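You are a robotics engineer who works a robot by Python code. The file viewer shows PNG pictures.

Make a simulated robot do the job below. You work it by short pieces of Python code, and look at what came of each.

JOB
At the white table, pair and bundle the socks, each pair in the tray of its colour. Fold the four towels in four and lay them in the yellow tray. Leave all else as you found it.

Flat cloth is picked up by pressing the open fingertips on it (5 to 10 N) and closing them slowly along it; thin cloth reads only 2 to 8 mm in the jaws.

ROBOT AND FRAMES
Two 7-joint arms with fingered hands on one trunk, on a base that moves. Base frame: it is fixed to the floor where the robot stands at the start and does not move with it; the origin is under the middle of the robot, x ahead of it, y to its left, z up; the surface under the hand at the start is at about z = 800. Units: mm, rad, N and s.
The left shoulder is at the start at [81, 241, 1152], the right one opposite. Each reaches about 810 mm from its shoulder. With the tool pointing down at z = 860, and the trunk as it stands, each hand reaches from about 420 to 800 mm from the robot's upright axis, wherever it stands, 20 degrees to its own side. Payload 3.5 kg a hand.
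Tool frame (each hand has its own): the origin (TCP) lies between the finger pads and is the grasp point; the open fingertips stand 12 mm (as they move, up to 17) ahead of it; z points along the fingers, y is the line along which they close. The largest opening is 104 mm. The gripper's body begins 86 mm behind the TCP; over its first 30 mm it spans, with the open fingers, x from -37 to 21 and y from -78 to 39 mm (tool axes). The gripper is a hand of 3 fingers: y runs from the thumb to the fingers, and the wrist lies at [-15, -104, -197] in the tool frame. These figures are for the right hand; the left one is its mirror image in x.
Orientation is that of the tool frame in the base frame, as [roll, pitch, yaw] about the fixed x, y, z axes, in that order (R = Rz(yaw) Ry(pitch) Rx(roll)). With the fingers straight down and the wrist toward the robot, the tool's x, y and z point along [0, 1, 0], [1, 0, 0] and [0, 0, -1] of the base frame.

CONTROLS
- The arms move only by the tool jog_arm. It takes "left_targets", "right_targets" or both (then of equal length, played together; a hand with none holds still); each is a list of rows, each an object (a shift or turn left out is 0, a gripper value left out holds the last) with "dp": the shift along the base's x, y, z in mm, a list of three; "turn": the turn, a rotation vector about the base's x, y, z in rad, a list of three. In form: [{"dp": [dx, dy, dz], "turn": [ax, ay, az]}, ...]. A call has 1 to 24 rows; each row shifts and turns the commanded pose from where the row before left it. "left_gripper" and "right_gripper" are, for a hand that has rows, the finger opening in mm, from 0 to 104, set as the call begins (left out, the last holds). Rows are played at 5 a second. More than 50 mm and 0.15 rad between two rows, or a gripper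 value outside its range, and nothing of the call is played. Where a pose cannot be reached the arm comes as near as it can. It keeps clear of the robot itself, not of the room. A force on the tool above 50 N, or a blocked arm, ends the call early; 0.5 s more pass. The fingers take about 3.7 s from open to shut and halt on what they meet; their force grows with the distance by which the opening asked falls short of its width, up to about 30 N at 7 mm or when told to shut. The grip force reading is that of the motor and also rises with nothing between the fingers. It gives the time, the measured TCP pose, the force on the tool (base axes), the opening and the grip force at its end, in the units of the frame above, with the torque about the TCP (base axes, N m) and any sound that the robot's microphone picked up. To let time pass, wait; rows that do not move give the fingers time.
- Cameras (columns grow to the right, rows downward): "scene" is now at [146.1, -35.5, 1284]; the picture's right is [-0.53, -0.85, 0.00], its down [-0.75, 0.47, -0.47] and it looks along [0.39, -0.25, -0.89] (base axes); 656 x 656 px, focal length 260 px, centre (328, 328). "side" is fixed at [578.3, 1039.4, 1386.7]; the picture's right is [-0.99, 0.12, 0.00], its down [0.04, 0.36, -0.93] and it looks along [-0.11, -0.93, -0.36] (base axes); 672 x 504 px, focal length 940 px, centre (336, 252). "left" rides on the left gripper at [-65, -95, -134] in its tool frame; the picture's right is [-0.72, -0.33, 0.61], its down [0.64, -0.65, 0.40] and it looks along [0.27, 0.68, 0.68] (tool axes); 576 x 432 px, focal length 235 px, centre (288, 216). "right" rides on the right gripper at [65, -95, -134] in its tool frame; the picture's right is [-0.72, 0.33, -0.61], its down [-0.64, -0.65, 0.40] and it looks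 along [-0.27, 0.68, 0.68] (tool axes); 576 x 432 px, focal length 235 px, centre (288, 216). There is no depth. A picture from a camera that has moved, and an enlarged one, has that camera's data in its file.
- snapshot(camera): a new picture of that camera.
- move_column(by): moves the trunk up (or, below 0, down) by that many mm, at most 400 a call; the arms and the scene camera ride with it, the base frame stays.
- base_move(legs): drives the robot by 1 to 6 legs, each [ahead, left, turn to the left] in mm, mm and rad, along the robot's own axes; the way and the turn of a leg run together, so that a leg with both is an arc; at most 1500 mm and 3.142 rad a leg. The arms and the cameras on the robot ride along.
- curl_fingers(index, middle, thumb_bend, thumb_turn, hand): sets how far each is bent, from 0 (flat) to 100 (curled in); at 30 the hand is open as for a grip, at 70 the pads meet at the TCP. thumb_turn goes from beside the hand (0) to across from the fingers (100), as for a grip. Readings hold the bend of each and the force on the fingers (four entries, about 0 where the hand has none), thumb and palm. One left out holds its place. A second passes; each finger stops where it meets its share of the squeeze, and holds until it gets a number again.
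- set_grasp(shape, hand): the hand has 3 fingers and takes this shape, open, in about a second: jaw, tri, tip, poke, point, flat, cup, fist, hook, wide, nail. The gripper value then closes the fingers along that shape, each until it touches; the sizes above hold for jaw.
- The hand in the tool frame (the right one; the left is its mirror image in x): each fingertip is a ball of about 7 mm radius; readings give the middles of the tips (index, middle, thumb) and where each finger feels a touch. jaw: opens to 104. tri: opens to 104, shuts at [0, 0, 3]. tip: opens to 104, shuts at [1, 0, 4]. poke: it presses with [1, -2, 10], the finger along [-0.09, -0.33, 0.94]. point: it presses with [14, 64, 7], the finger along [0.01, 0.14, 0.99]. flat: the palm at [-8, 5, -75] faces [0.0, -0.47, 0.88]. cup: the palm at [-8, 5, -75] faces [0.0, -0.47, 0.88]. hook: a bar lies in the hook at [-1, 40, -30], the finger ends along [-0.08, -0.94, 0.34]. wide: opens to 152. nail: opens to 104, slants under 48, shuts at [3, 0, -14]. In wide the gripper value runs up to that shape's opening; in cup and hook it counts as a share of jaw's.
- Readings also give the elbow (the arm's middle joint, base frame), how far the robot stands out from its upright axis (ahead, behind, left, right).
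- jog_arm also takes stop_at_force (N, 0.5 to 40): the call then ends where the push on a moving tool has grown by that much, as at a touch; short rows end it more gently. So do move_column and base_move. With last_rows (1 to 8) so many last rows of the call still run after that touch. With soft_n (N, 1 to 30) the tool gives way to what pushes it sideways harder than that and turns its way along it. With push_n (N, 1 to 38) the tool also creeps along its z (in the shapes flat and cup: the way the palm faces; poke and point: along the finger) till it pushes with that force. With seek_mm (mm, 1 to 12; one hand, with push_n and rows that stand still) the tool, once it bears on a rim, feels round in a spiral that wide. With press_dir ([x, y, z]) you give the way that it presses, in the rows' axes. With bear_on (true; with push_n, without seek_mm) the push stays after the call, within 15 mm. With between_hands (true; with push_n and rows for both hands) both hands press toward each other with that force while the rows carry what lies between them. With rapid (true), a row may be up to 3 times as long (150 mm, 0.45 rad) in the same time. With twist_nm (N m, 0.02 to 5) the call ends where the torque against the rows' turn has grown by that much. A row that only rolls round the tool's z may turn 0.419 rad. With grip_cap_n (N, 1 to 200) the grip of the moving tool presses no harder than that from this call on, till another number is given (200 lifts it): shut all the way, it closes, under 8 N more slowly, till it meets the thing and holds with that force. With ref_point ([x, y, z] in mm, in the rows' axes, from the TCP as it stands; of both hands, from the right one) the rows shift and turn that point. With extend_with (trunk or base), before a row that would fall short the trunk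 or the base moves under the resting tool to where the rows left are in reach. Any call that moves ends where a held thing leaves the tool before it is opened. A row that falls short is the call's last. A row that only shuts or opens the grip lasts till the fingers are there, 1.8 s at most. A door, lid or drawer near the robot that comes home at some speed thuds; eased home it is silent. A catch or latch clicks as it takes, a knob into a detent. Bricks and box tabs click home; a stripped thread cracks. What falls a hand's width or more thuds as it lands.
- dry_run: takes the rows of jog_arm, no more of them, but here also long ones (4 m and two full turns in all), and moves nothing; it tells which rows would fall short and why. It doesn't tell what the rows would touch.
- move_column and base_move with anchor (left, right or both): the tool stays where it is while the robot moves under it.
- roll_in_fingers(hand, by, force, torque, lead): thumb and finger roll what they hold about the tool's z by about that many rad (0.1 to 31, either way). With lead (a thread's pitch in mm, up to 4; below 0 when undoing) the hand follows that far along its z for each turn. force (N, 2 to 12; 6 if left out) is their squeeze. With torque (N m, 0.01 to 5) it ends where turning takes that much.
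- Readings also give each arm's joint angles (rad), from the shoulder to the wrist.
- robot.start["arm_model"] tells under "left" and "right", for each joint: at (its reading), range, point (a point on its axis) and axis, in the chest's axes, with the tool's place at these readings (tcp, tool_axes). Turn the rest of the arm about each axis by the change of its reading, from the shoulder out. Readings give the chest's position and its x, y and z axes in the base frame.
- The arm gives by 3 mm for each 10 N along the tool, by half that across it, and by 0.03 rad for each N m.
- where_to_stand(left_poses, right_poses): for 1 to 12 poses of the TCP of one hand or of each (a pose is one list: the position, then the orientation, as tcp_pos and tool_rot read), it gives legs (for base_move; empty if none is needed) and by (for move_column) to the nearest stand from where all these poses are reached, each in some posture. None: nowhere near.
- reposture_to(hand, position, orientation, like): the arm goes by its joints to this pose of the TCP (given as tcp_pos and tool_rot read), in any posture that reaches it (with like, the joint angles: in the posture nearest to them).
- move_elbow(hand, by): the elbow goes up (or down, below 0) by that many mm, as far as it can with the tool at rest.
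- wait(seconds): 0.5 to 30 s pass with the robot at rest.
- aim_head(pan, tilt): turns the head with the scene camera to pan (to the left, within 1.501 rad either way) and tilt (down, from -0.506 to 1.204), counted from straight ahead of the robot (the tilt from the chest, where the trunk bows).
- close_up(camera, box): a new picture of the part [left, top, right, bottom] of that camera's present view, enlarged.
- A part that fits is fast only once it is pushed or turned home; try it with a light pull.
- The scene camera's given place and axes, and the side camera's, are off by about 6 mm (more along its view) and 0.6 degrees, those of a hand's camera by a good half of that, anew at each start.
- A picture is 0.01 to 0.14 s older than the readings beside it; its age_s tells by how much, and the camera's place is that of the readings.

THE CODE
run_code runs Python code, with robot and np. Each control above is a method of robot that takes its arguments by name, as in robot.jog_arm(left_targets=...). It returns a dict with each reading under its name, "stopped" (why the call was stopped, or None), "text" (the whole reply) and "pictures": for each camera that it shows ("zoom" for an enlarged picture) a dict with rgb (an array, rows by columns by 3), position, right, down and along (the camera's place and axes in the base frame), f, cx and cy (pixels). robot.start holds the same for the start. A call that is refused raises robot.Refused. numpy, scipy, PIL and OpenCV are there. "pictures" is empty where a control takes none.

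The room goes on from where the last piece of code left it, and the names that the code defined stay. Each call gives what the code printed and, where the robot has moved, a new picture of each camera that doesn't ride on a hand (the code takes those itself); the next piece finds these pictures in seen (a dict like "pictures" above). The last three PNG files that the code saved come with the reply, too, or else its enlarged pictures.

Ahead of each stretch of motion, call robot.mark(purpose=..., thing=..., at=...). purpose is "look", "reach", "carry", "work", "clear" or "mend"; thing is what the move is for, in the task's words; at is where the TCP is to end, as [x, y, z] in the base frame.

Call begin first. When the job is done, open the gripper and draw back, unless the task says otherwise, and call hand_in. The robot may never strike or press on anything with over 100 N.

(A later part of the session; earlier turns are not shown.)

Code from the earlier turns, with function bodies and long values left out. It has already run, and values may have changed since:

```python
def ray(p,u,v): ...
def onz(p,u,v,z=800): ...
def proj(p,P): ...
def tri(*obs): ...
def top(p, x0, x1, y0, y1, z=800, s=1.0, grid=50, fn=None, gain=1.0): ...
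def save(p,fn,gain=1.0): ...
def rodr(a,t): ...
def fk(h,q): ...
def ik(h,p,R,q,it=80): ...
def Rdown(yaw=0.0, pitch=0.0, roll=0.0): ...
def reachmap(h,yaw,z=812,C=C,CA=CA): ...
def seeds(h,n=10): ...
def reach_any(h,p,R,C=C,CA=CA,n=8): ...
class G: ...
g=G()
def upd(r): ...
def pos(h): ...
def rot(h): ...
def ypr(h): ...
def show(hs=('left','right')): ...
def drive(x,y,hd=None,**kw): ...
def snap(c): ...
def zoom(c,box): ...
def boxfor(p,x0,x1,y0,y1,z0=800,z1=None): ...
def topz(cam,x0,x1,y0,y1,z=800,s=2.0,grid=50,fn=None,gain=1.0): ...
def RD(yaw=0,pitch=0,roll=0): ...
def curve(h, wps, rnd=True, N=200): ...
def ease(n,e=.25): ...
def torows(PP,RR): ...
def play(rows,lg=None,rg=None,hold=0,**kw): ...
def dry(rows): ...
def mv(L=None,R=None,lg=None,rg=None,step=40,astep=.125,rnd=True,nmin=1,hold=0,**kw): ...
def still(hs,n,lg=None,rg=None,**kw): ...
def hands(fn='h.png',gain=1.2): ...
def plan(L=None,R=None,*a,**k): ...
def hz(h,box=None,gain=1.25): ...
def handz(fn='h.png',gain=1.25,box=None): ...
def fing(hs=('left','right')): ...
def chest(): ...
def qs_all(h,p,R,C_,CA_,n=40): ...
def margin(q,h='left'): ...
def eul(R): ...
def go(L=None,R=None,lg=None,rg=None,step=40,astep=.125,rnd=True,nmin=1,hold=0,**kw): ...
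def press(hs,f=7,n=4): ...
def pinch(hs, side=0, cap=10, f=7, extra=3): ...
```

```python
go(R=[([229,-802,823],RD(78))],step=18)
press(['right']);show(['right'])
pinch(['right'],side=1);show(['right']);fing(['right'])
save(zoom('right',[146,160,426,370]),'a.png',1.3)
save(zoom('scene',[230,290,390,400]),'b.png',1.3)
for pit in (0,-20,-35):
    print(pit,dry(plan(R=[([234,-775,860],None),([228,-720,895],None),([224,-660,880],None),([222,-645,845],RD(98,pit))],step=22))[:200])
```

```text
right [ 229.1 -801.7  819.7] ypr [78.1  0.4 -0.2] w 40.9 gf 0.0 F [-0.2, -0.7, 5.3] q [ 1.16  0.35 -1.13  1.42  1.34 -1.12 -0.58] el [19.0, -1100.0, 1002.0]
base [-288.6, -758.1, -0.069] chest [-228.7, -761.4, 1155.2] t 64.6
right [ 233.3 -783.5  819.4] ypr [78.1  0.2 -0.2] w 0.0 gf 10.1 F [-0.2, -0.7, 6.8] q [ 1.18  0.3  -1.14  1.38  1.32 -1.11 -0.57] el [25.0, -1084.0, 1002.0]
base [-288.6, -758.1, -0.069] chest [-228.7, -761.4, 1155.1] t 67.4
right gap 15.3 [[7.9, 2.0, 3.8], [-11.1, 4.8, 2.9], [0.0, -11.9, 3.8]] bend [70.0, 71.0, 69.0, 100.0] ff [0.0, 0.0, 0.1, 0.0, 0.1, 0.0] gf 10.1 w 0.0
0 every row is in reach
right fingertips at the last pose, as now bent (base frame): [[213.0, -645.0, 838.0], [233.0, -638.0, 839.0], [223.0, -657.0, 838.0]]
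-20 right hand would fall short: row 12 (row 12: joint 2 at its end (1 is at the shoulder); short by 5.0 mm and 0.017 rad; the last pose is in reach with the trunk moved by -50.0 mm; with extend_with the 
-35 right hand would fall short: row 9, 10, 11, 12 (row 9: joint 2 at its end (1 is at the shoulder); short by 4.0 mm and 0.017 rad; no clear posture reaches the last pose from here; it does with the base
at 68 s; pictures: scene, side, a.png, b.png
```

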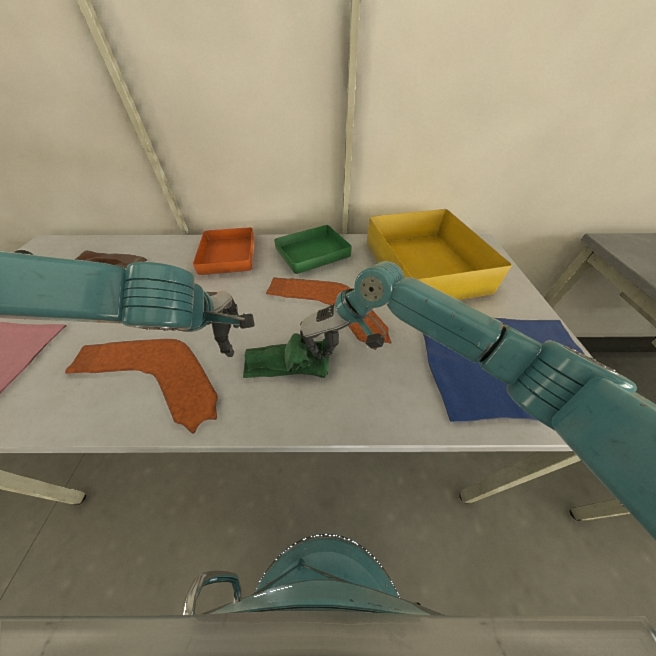

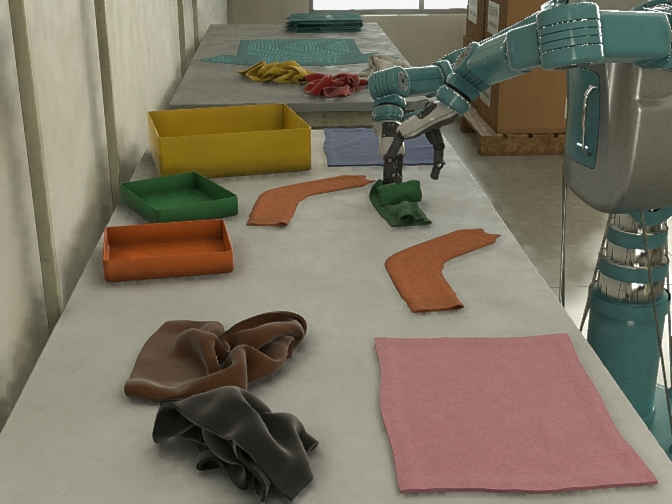

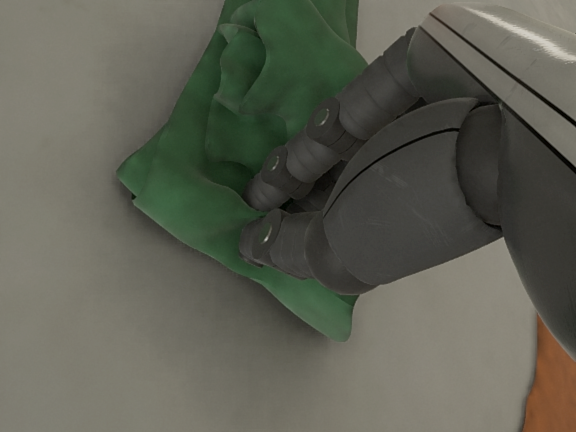

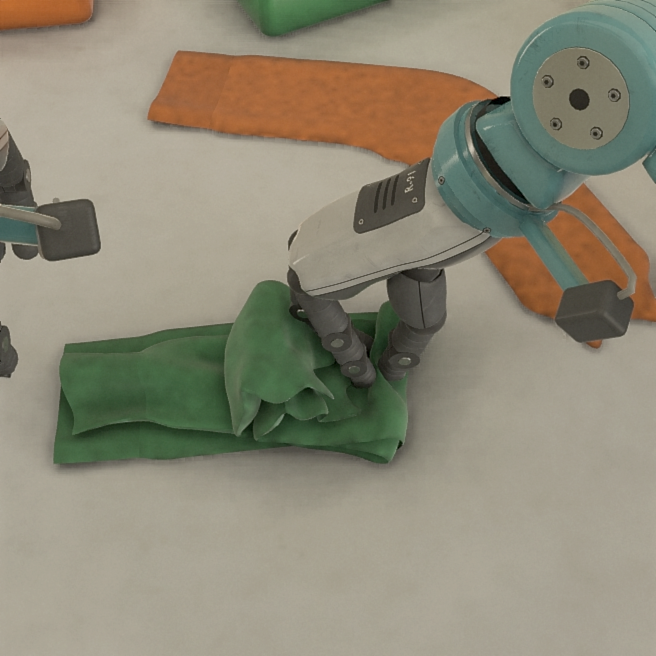

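```python
robot.mark(purpose='work',thing='green pair: roll the heel end over to the cuffs',at=[223,-650,845])
go(L=[([250,-520,930],RD(0))],R=[([234,-782,855],None),([230,-745,890],None),([226,-690,888],None),([223,-655,865],None),([223,-650,845],RD(96,-8))],step=20)
show(['right']);fing(['right'])
save(zoom('scene',[220,290,380,400]),'a.png',1.3)
save(zoom('side',[340,140,480,245]),'b.png',1.3)
hands()
```

```text
right [ 221.6 -650.4  841.6] ypr [95.8 -8.4  0.3] w 0.0 gf 10.1 F [-0.4, 0.5, 0.3] q [ 1.47 -0.22 -1.44  0.8   1.61 -1.16 -0.82] el [59.0, -930.0, 1077.0]
base [-288.6, -758.1, -0.069] chest [-228.5, -761.4, 1155.6] t 71.5
right gap 15.2 [[7.6, 2.6, 3.3], [-11.8, 4.1, 2.6], [0.0, -11.9, 3.8]] bend [70.0, 71.0, 69.0, 100.0] ff [0.0, 0.0, 0.1, 0.1, 0.0, 0.0] gf 10.1 w 0.0
at 72 s; pictures: scene, side, a.png, b.png, h.png
```

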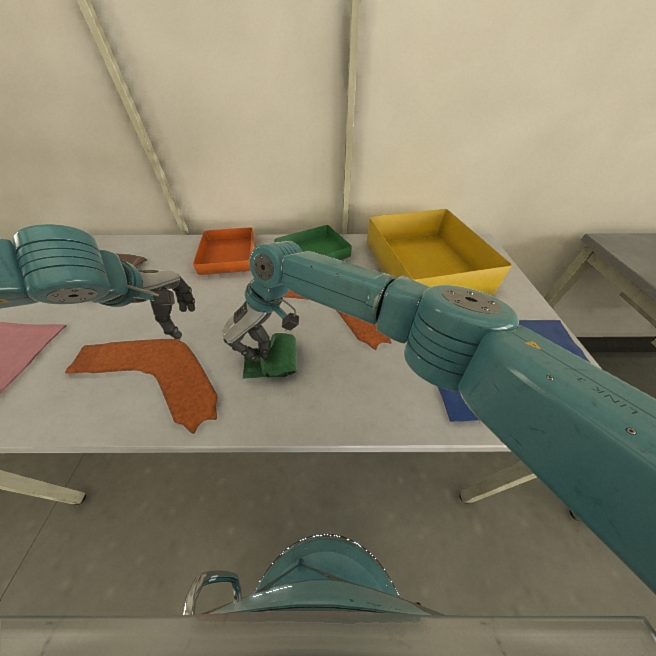

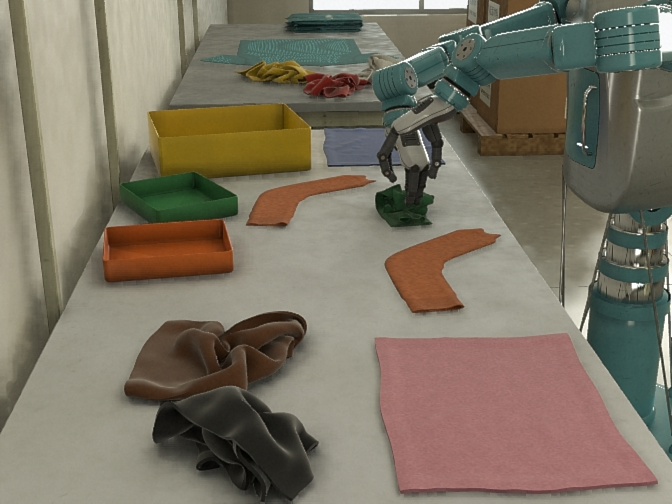

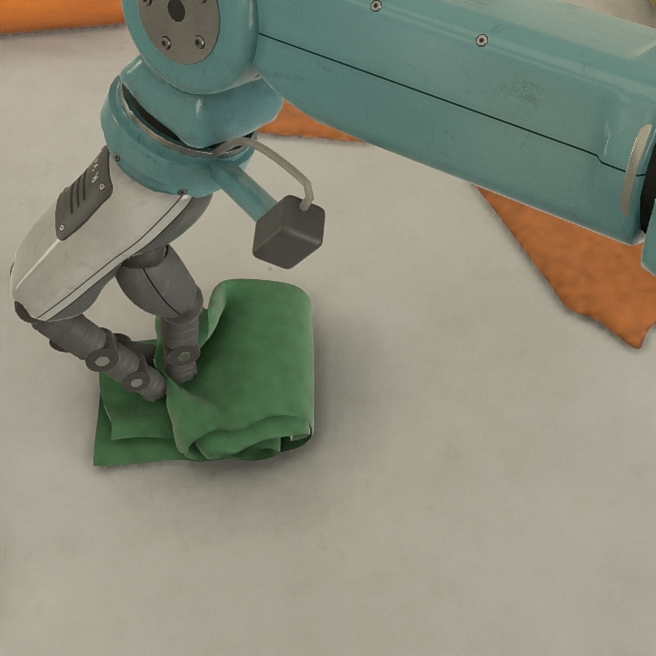

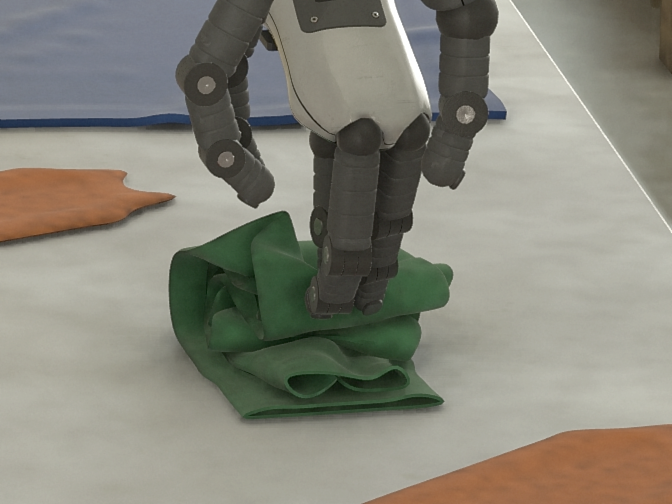

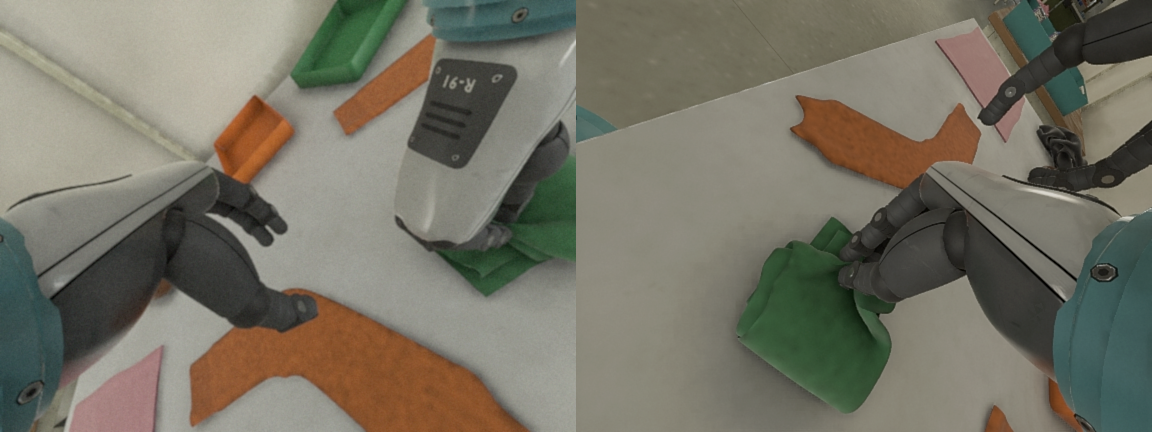

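```python
go(R=[([221,-636,840],None),([220,-628,828],RD(92,-4))],step=10)
show(['right'])
robot.mark(purpose='clear',thing='rolled green pair',at=[222,-650,895])
still(['right'],3,rg=30)
go(R=[([220,-628,870],None),([224,-660,895],RD(90))],step=22)
save(zoom('scene',[220,290,380,400]),'a.png',1.3)
save(zoom('side',[340,140,480,245]),'b.png',1.3)
top(snap('right'),130,330,-780,-560,z=815,s=2.5,fn='c.png',gain=1.3);
```

```text
right [ 220.4 -627.4  829.2] ypr [92.1 -4.2  0.2] w 0.0 gf 9.9 F [-0.1, -0.2, 1.7] q [ 1.44 -0.24 -1.49  0.78  1.66 -1.04 -0.79] el [55.0, -924.0, 1070.0]
base [-288.6, -758.1, -0.069] chest [-228.3, -761.3, 1155.2] t 72.9
at 77 s; pictures: scene, side, a.png, b.png, c.png
```

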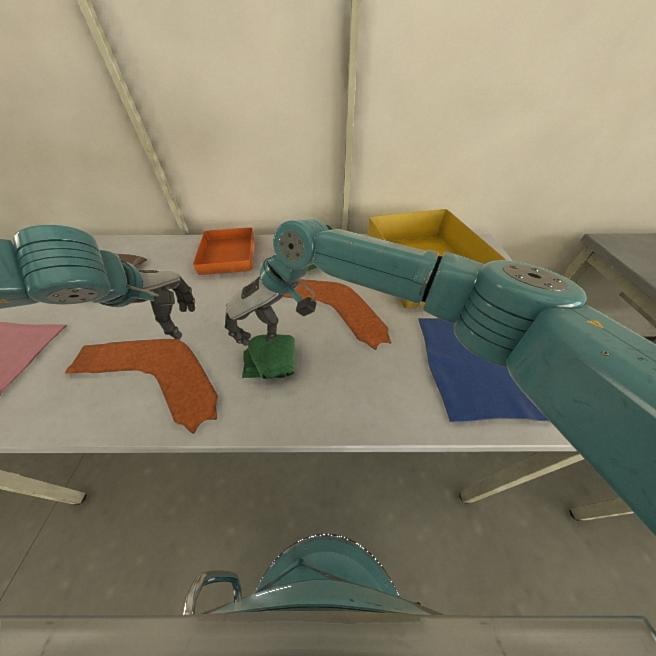

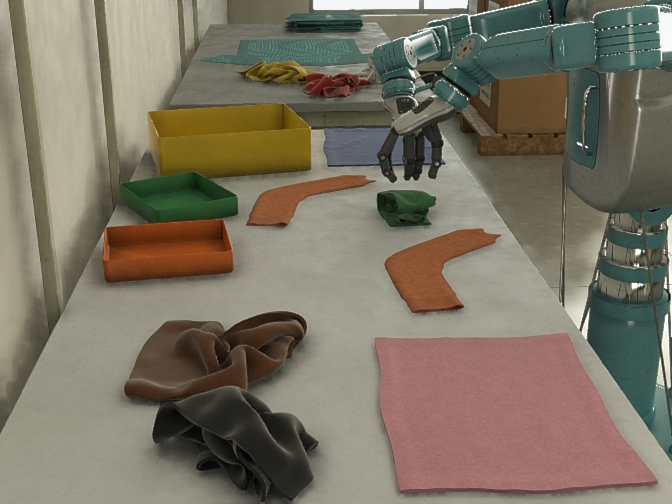

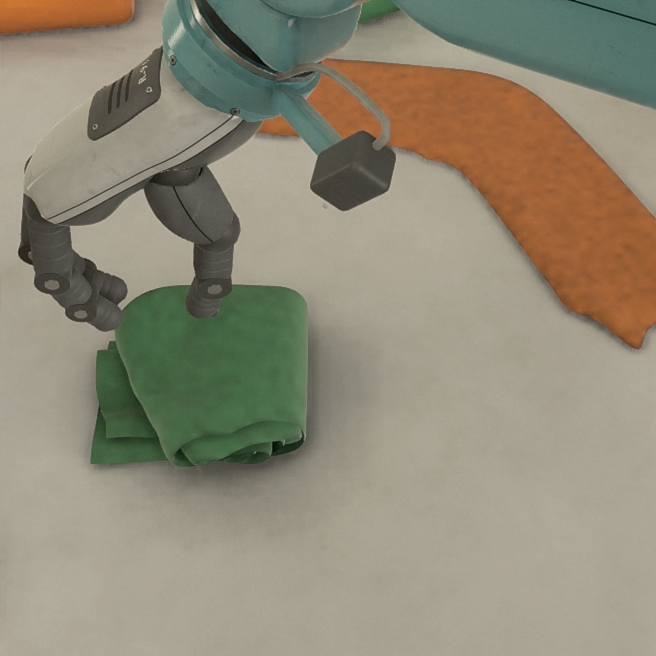

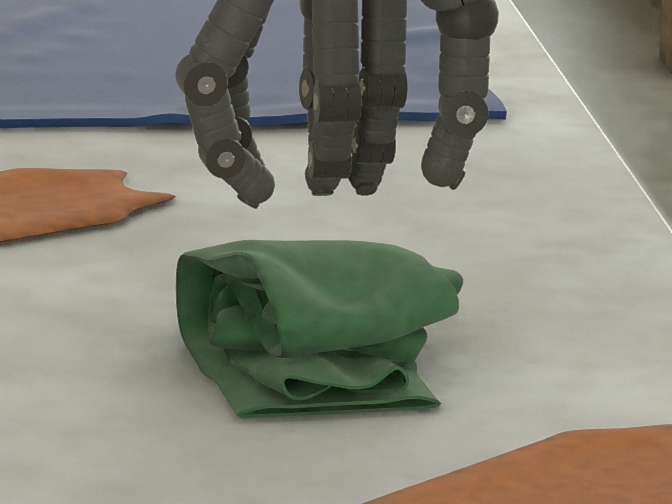

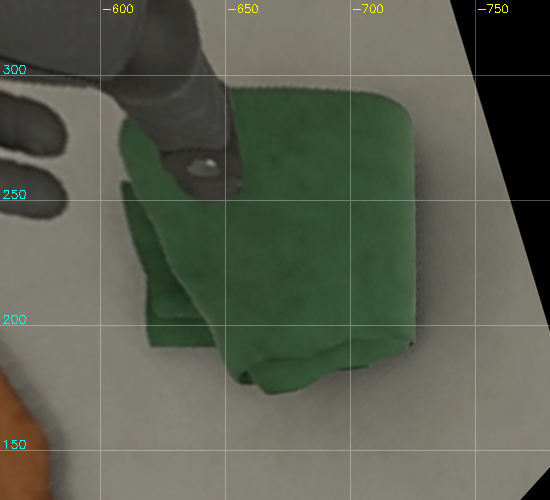

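```python
robot.mark(purpose='reach',thing='rolled green pair',at=[225,-671,814])
rows=plan(R=[([225,-669,885],RD(88))],step=8,nmin=7);play(rows,rg=104,hold=4)
go(R=[([225,-671,818],RD(88))],step=20)
press(['right'],f=4,n=3);show(['right'])
still(['right'],11,rg=40,push_n=3,grip_cap_n=8);show(['right']);fing(['right'])
save(zoom('scene',[220,290,380,400]),'a.png',1.3)
save(zoom('side',[340,140,480,245]),'b.png',1.3)
```

```text
right [ 224.9 -671.1  814.2] ypr [87.9  0.2 -0.2] w 101.7 gf 0.0 F [-0.1, 0.6, 3.3] q [ 1.39 -0.01 -1.49  1.03  1.63 -0.93 -0.71] el [59.0, -990.0, 1051.0]
base [-288.6, -758.1, -0.069] chest [-228.7, -761.4, 1156.0] t 82.6
right [ 224.7 -671.3  812. ] ypr [87.9  0.  -0.1] w 33.1 gf 0.2 F [-0.5, 0.3, 3.4] q [ 1.39 -0.01 -1.49  1.03  1.63 -0.93 -0.71] el [59.0, -990.1, 1050.0]
base [-288.6, -758.1, -0.069] chest [-228.7, -761.3, 1156.0] t 86.9
right gap 45.8 [[5.2, 20.9, 4.3], [-11.1, 22.8, 3.3], [0.1, -23.9, 3.7]] bend [60.0, 58.0, 56.0, 100.0] ff [0.2, 0.1, 0.1, 0.0, 1.9, 0.0] gf 0.2 w 33.1
at 87 s; pictures: scene, side, a.png, b.png
```

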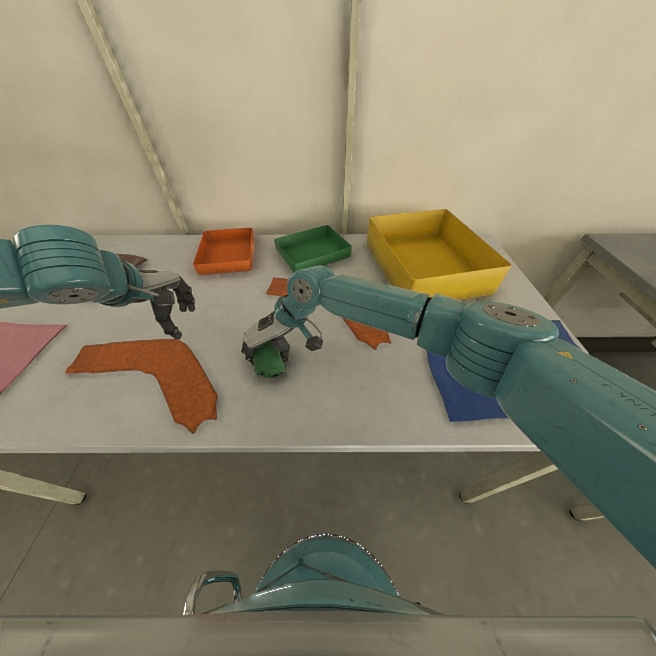

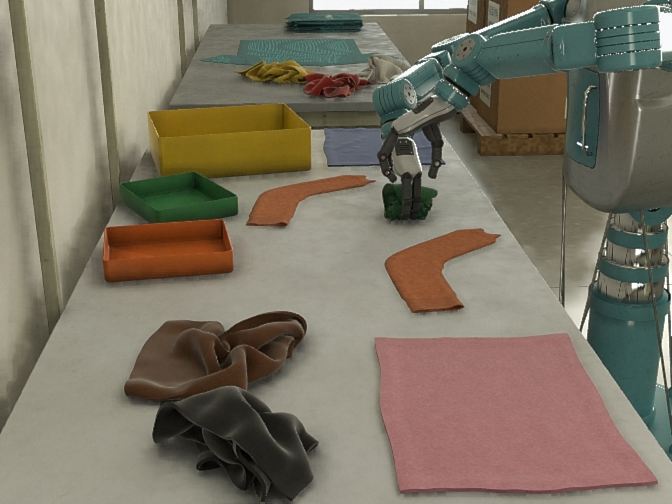

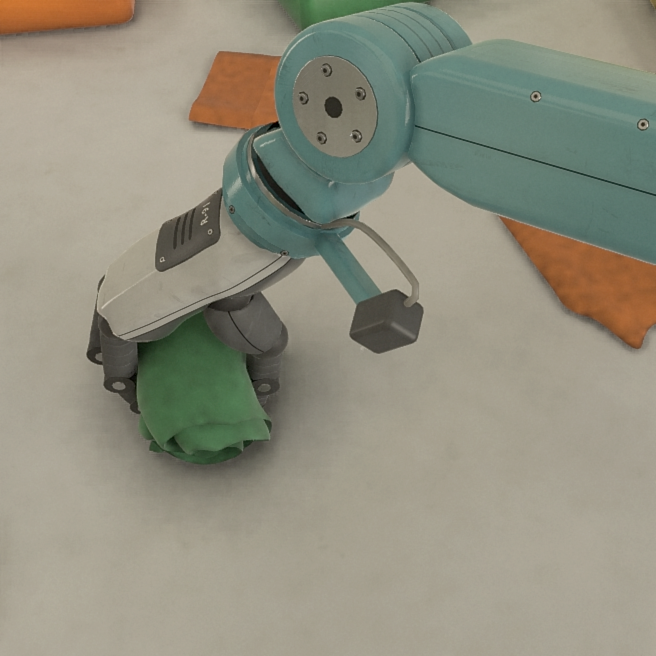

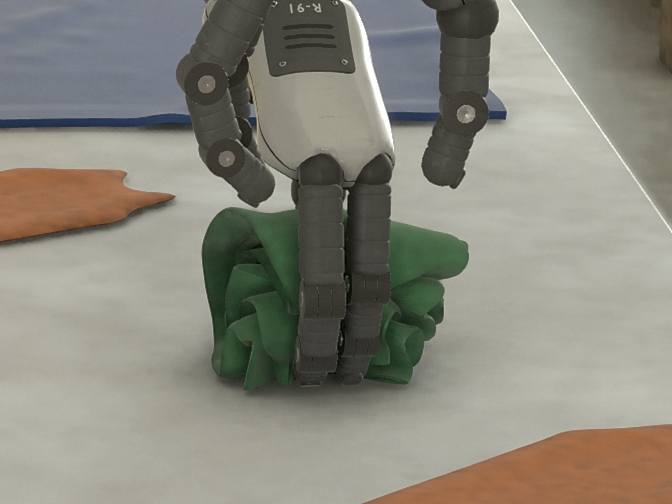

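```python
robot.mark(purpose='carry',thing='green pair, to the green tray',at=[675,-765,825])
still(['right'],2,rg=22)
go(R=[([225,-675,860],RD(86)),([250,-800,915],RD(22))],step=35);show();fing(['right'])
p=snap('scene')
q=zoom('scene',[180,170,380,320]);top(q,520,820,-900,-360,z=842,s=1.8,fn='a.png',gain=1.2)
q=zoom('side',[90,160,260,290]);top(q,520,820,-900,-360,z=842,s=1.8,fn='b.png',gain=1.2);
```

```text
left [ 250.3 -520.4  929.4] ypr [ 0.3 -0.1 -0.1] w 56.1 gf 0.0 F [0.3, -0.6, -0.1] q [ 2.03  1.08 -2.    2.1  -2.17  1.09 -1.85] el [-11.0, -282.0, 1187.0]
right [ 249.9 -800.2  914.8] ypr [21.8 -0.3  0. ] w 19.8 gf 0.3 F [0.7, 0.2, -0.6] q [ 1.62  0.39 -1.54  1.76  0.92 -1.19  1.01] el [55.0, -1112.0, 1116.0]
base [-288.6, -758.1, -0.069] chest [-228.2, -761.4, 1155.0] t 91.3
right gap 36.1 [[5.9, 15.0, 3.4], [-11.1, 17.9, 5.4], [-0.9, -19.7, 2.5]] bend [63.0, 62.0, 62.0, 100.0] ff [0.0, 0.0, 0.0, 0.0, 0.0, 0.0] gf 0.3 w 19.8
at 93 s; pictures: scene, side, a.png, b.png
```

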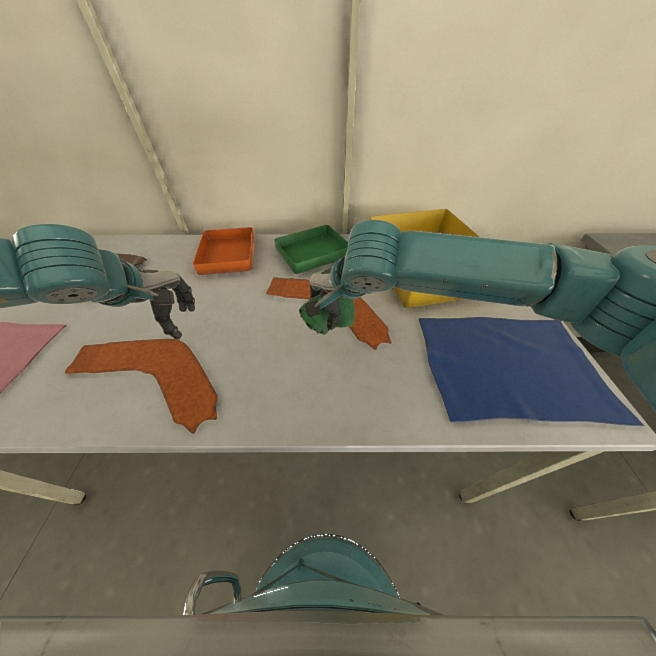

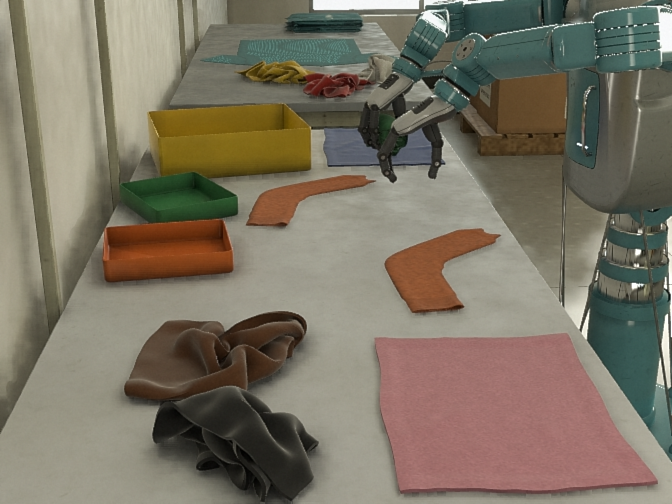

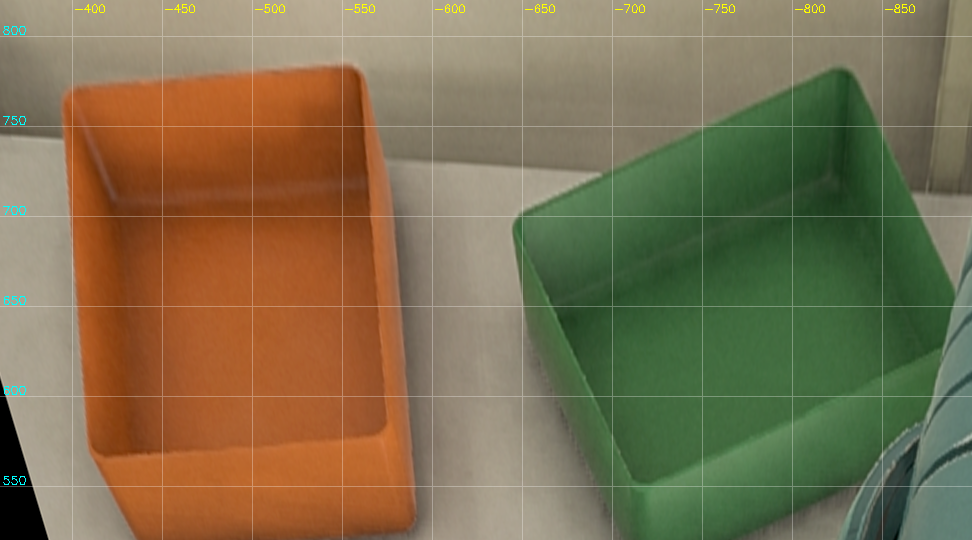

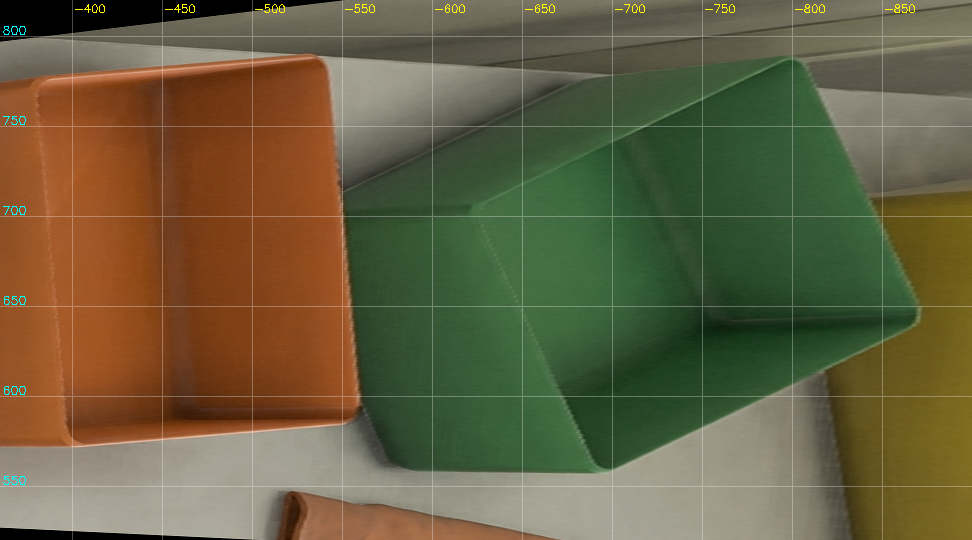

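```python
drive(-72,-680,-0.058)
go(R=[([600,-750,915],None),([660,-773,885],RD(22,22))]);show()
q=topz('scene',520,820,-940,-600,z=842,s=1.8,fn='a.png',gain=1.2)
top(snap('right'),520,820,-940,-600,z=842,s=1.8,fn='b.png',gain=1.3);
```

```text
left [ 466.7 -438.1  929.4] ypr [ 0.8 -0.1 -0.1] w 56.1 gf 0.0 F [0.4, -0.1, 0.3] q [ 2.03  1.08 -2.    2.1  -2.17  1.09 -1.85] el [203.0, -202.0, 1187.0]
right [ 660.4 -773.   884.8] ypr [22.1 22.   0.1] w 19.6 gf 0.6 F [-0.1, 0.5, -0.6] q [ 1.48  0.3  -1.51  1.04  0.79 -0.48  0.67] el [278.0, -1003.0, 1075.0]
base [-71.4, -678.3, -0.065] chest [-9.5, -683.4, 1154.8] t 106.8
at 108 s; pictures: scene, side, a.png, b.png
```

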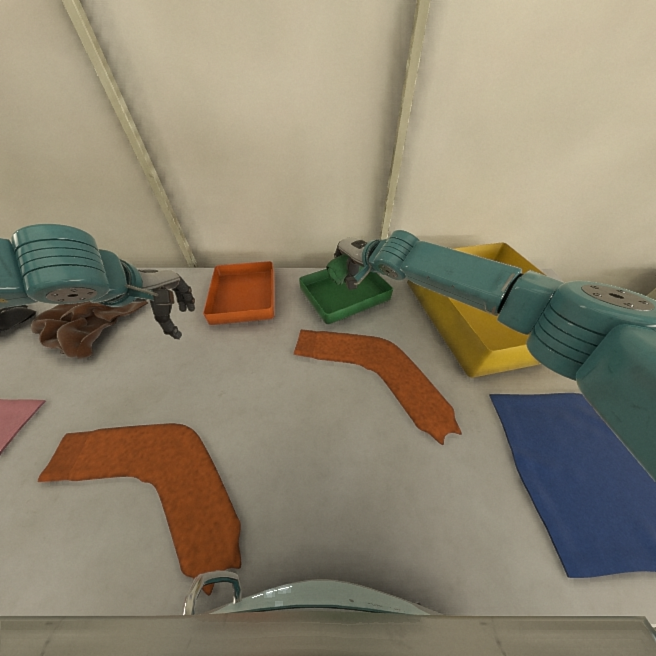

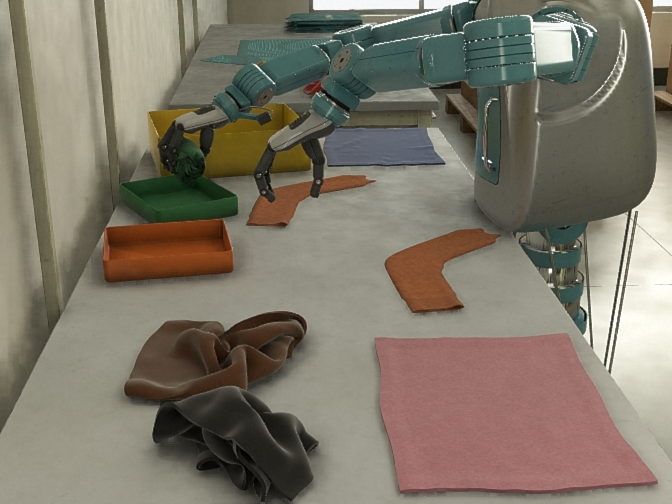

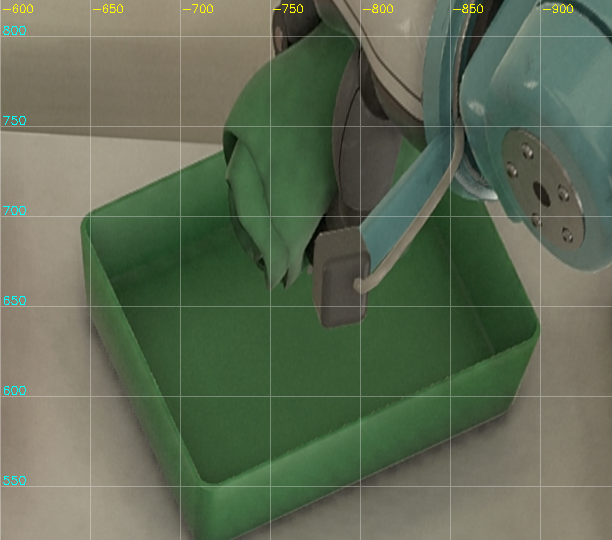

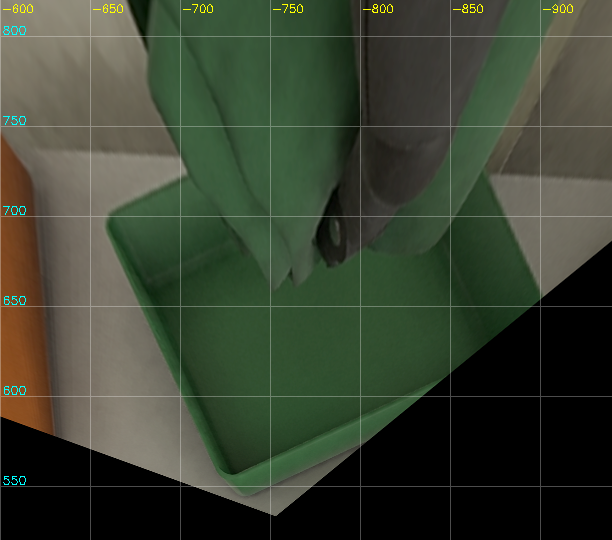

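```python
go(R=[([672,-775,827],RD(23,10))],step=18);show(['right'])
robot.mark(purpose='clear',thing='green pair',at=[640,-790,930])
still(['right'],9,rg=80)
go(R=[([668,-777,890],None),([640,-795,935],RD(23,8))],step=28);show(['right'])
save(zoom('side',[100,140,260,260]),'b.png',1.3)
save(zoom('scene',[280,230,410,350]),'a.png',1.3)
q=topz('scene',220,580,-990,-600,z=804,s=1.8,fn='c.png',gain=1.15)
```

```text
right [ 670.8 -774.9  826.9] ypr [22.9  9.9 -0.3] w 19.6 gf 0.7 F [0.4, 0.2, -0.3] q [ 1.46 -0.02 -1.45  0.38  1.41 -0.54 -0.1 ] el [287.0, -908.0, 1070.0]
base [-71.4, -678.3, -0.065] chest [-9.6, -683.3, 1154.8] t 112.9
right [ 640.4 -795.8  935.2] ypr [22.8  8.  -0.1] w 79.1 gf 0.0 F [0.7, 0.3, -0.1] q [ 1.68  0.3  -1.58  1.01  1.28 -0.76  0.37] el [287.0, -1005.0, 1133.0]
base [-71.4, -678.3, -0.065] chest [-9.8, -683.4, 1155.5] t 117.2
at 117 s; pictures: scene, side, b.png, a.png, c.png
```

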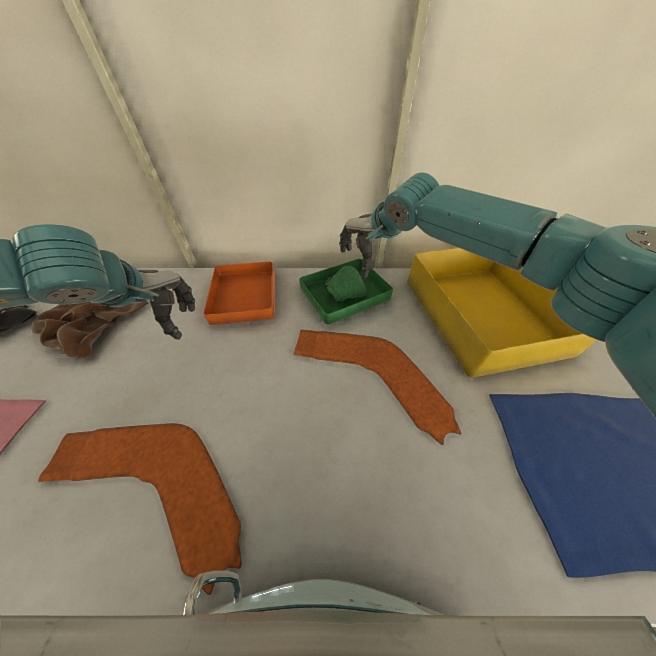

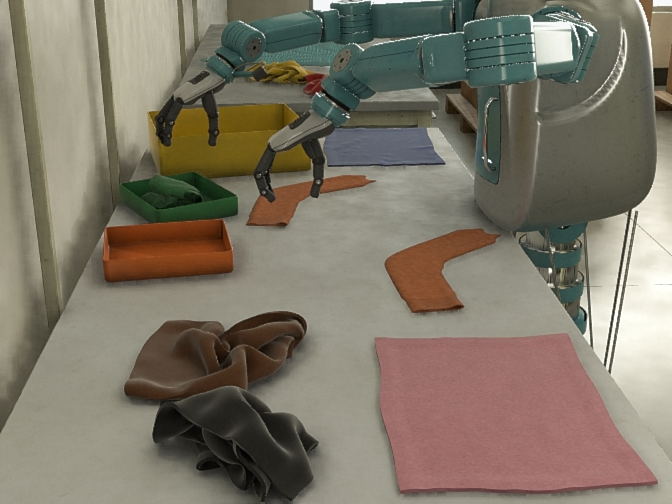

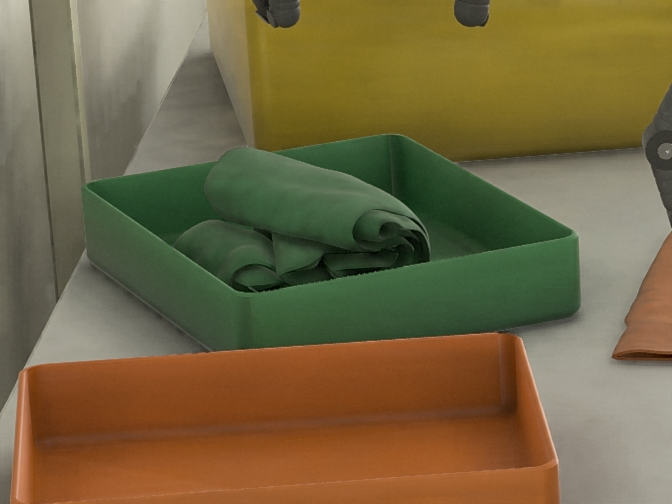

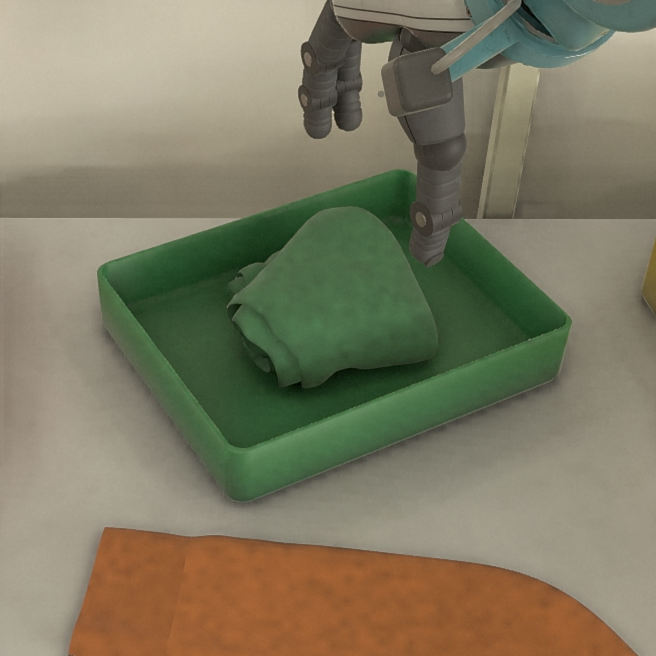

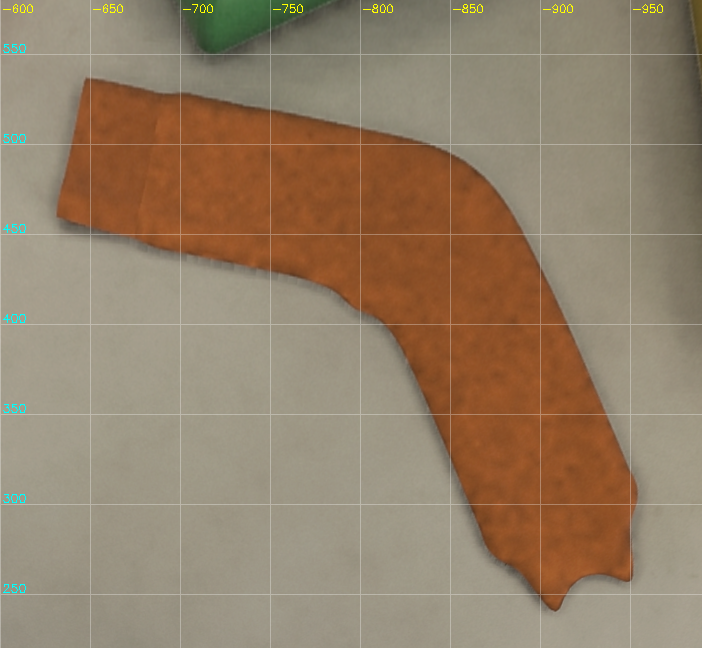

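```python
robot.mark(purpose='reach',thing='far orange sock (cuff and toe)',at=[496,-674,813])
go(L=[([490,-640,890],None),([496,-674,850],None),([496,-674,819],RD(-11))],R=[([450,-870,925],None),([305,-912,855],None),([297,-916,819],RD(25))],lg=32,rg=32,step=36)
show()
press(['left','right']);show()
pinch(['left','right'],side={'left':0,'right':1},cap=8);show();fing()
handz()
```

```text
left [ 495.4 -674.1  818.7] ypr [-11.   -0.1   0.1] w 31.5 gf 0.1 F [0.2, 0.1, 0.7] q [ 1.7   0.32 -1.97  1.62 -2.35  1.03 -1.6 ] el [322.0, -394.0, 1129.0]
right [ 297.  -915.3  818.3] ypr [25.1  0.1  0.5] w 32.4 gf 0.0 F [-0.1, 0.1, 0.5] q [ 1.42  1.26 -1.84  2.42  0.49 -0.86  1.04] el [88.0, -1210.0, 1107.0]
base [-71.4, -678.3, -0.065] chest [-9.7, -683.5, 1155.2] t 120.4
left [ 495.8 -674.   812.1] ypr [-10.9   0.1   0. ] w 31.7 gf 0.0 F [0.0, 1.1, 8.6] q [ 1.69  0.31 -1.97  1.61 -2.37  1.02 -1.6 ] el [322.0, -396.0, 1124.0]
right [ 297.  -914.7  813.2] ypr [25.2  0.3  0.4] w 33.1 gf 0.0 F [0.1, 0.0, 6.6] q [ 1.4   1.25 -1.84  2.41  0.47 -0.85  1.05] el [89.0, -1209.0, 1105.0]
base [-71.4, -678.3, -0.065] chest [-10.8, -683.1, 1155.4] t 121.8
left [ 495.7 -674.3  812.9] ypr [-10.9   0.    0. ] w 0.0 gf 8.0 F [0.5, 0.6, 7.2] q [ 1.69  0.31 -1.97  1.61 -2.36  1.02 -1.6 ] el [322.0, -396.0, 1124.0]
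right [ 310.5 -907.7  814. ] ypr [25.3  0.3  0.4] w 0.0 gf 7.9 F [-0.2, 0.7, 7.2] q [ 1.42  1.21 -1.82  2.37  0.5  -0.86  1.04] el [103.0, -1203.0, 1102.0]
base [-71.4, -678.3, -0.065] chest [-10.6, -683.0, 1155.3] t 124.1
left gap 12.3 [[-5.9, 4.6, 4.4], [11.2, 1.7, 3.1], [-1.1, -9.2, 4.1]] bend [69.0, 71.0, 70.0, 100.0] ff [0.0, 0.1, 0.1, 0.1, 0.0, 0.1] gf 8.0 w 0.0
right gap 13.2 [[6.4, 2.7, 4.2], [-10.6, 3.0, 4.8], [-0.4, -10.3, 4.0]] bend [69.0, 71.0, 70.0, 100.0] ff [0.1, 0.0, 0.1, 0.0, 0.0, 0.0] gf 7.9 w 0.0
at 124 s; pictures: scene, side, h.png
```

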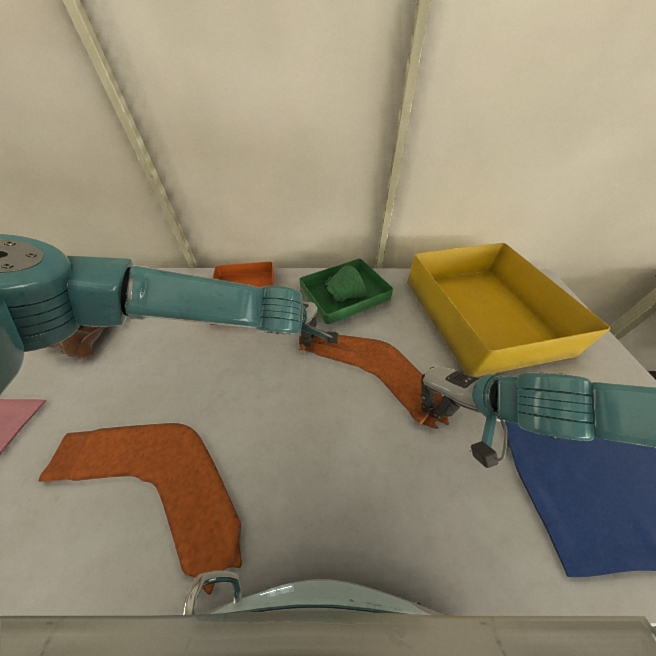

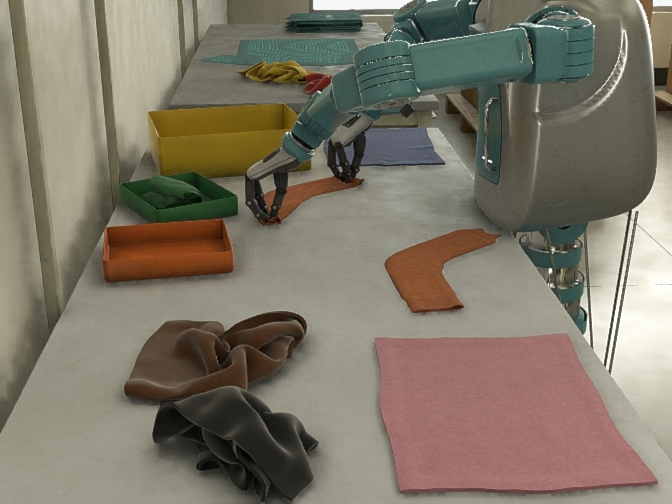

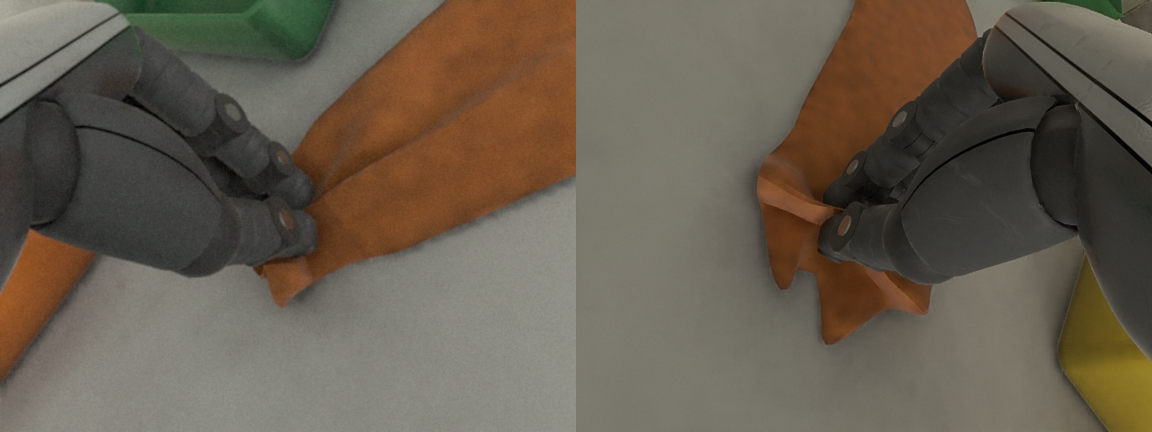

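```python
robot.mark(purpose='carry',thing='orange sock, onto its mate',at=[268,-247,820])
go(L=[([497,-672,860],None),([505,-640,922],RD(1))],R=[([320,-903,860],None),([378,-900,922],RD(37))],step=25);show();fing()
ok=all(g.r[h+'_grasp_force']>5 for h in ('left','right'))
if ok:
    drive(-290,-380,-0.058);show();fing()
    q=topz('scene',40,380,-620,-170,z=804,s=2,fn='a.png',gain=1.15)
hands()
```

```text
left [ 505.7 -639.7  918.8] ypr [ 1.  -0.1 -0.1] w 0.0 gf 8.0 F [0.4, 0.0, -0.5] q [ 1.89  0.41 -1.86  1.74 -2.15  1.25 -1.57] el [316.0, -368.0, 1183.0]
right [ 377.6 -900.7  918.8] ypr [36.7 -0.2  0.2] w 0.0 gf 8.2 F [0.3, 0.6, 0.0] q [ 1.78  1.13 -1.74  2.21  1.21 -0.87  0.5 ] el [133.0, -1195.0, 1151.0]
base [-71.4, -678.3, -0.065] chest [-9.0, -683.5, 1154.0] t 126.3
left gap 12.7 [[-7.5, 4.5, 4.6], [10.8, 2.5, 4.0], [-1.1, -9.2, 4.1]] bend [69.0, 71.0, 70.0, 100.0] ff [0.0, 0.0, 0.0, 0.0, 0.1, 0.0] gf 8.0 w 0.0
right gap 10.9 [[6.5, 2.4, 3.6], [-10.9, 0.8, 5.0], [-0.2, -9.3, 4.1]] bend [69.0, 71.0, 70.0, 100.0] ff [0.1, 0.1, 0.1, 0.0, 0.0, 0.1] gf 8.2 w 0.0
left [ 290.8 -336.7  918. ] ypr [ 1.5 -0.1  0. ] w 0.0 gf 8.2 F [0.1, -0.1, 0.0] q [ 1.88  0.41 -1.86  1.74 -2.15  1.25 -1.57] el [99.0, -66.0, 1183.0]
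right [ 166.1 -599.1  918.5] ypr [37.5 -0.2  0.1] w 0.0 gf 8.5 F [0.0, -0.1, -0.4] q [ 1.78  1.13 -1.74  2.2   1.21 -0.87  0.49] el [-76.0, -895.0, 1151.0]
base [-286.7, -384.8, -0.054] chest [-222.8, -385.6, 1154.1] t 129.0
left gap 12.7 [[-7.5, 4.5, 4.6], [10.8, 2.5, 4.0], [-1.1, -9.2, 4.1]] bend [69.0, 71.0, 70.0, 100.0] ff [0.1, 0.0, 0.0, 0.0, 0.1, 0.1] gf 8.2 w 0.0
right gap 10.9 [[6.5, 2.4, 3.6], [-10.9, 0.8, 5.0], [-0.2, -9.3, 4.1]] bend [69.0, 71.0, 70.0, 100.0] ff [0.0, 0.1, 0.0, 0.0, 0.0, 0.0] gf 8.5 w 0.0
at 130 s; pictures: scene, side, a.png, h.png
```

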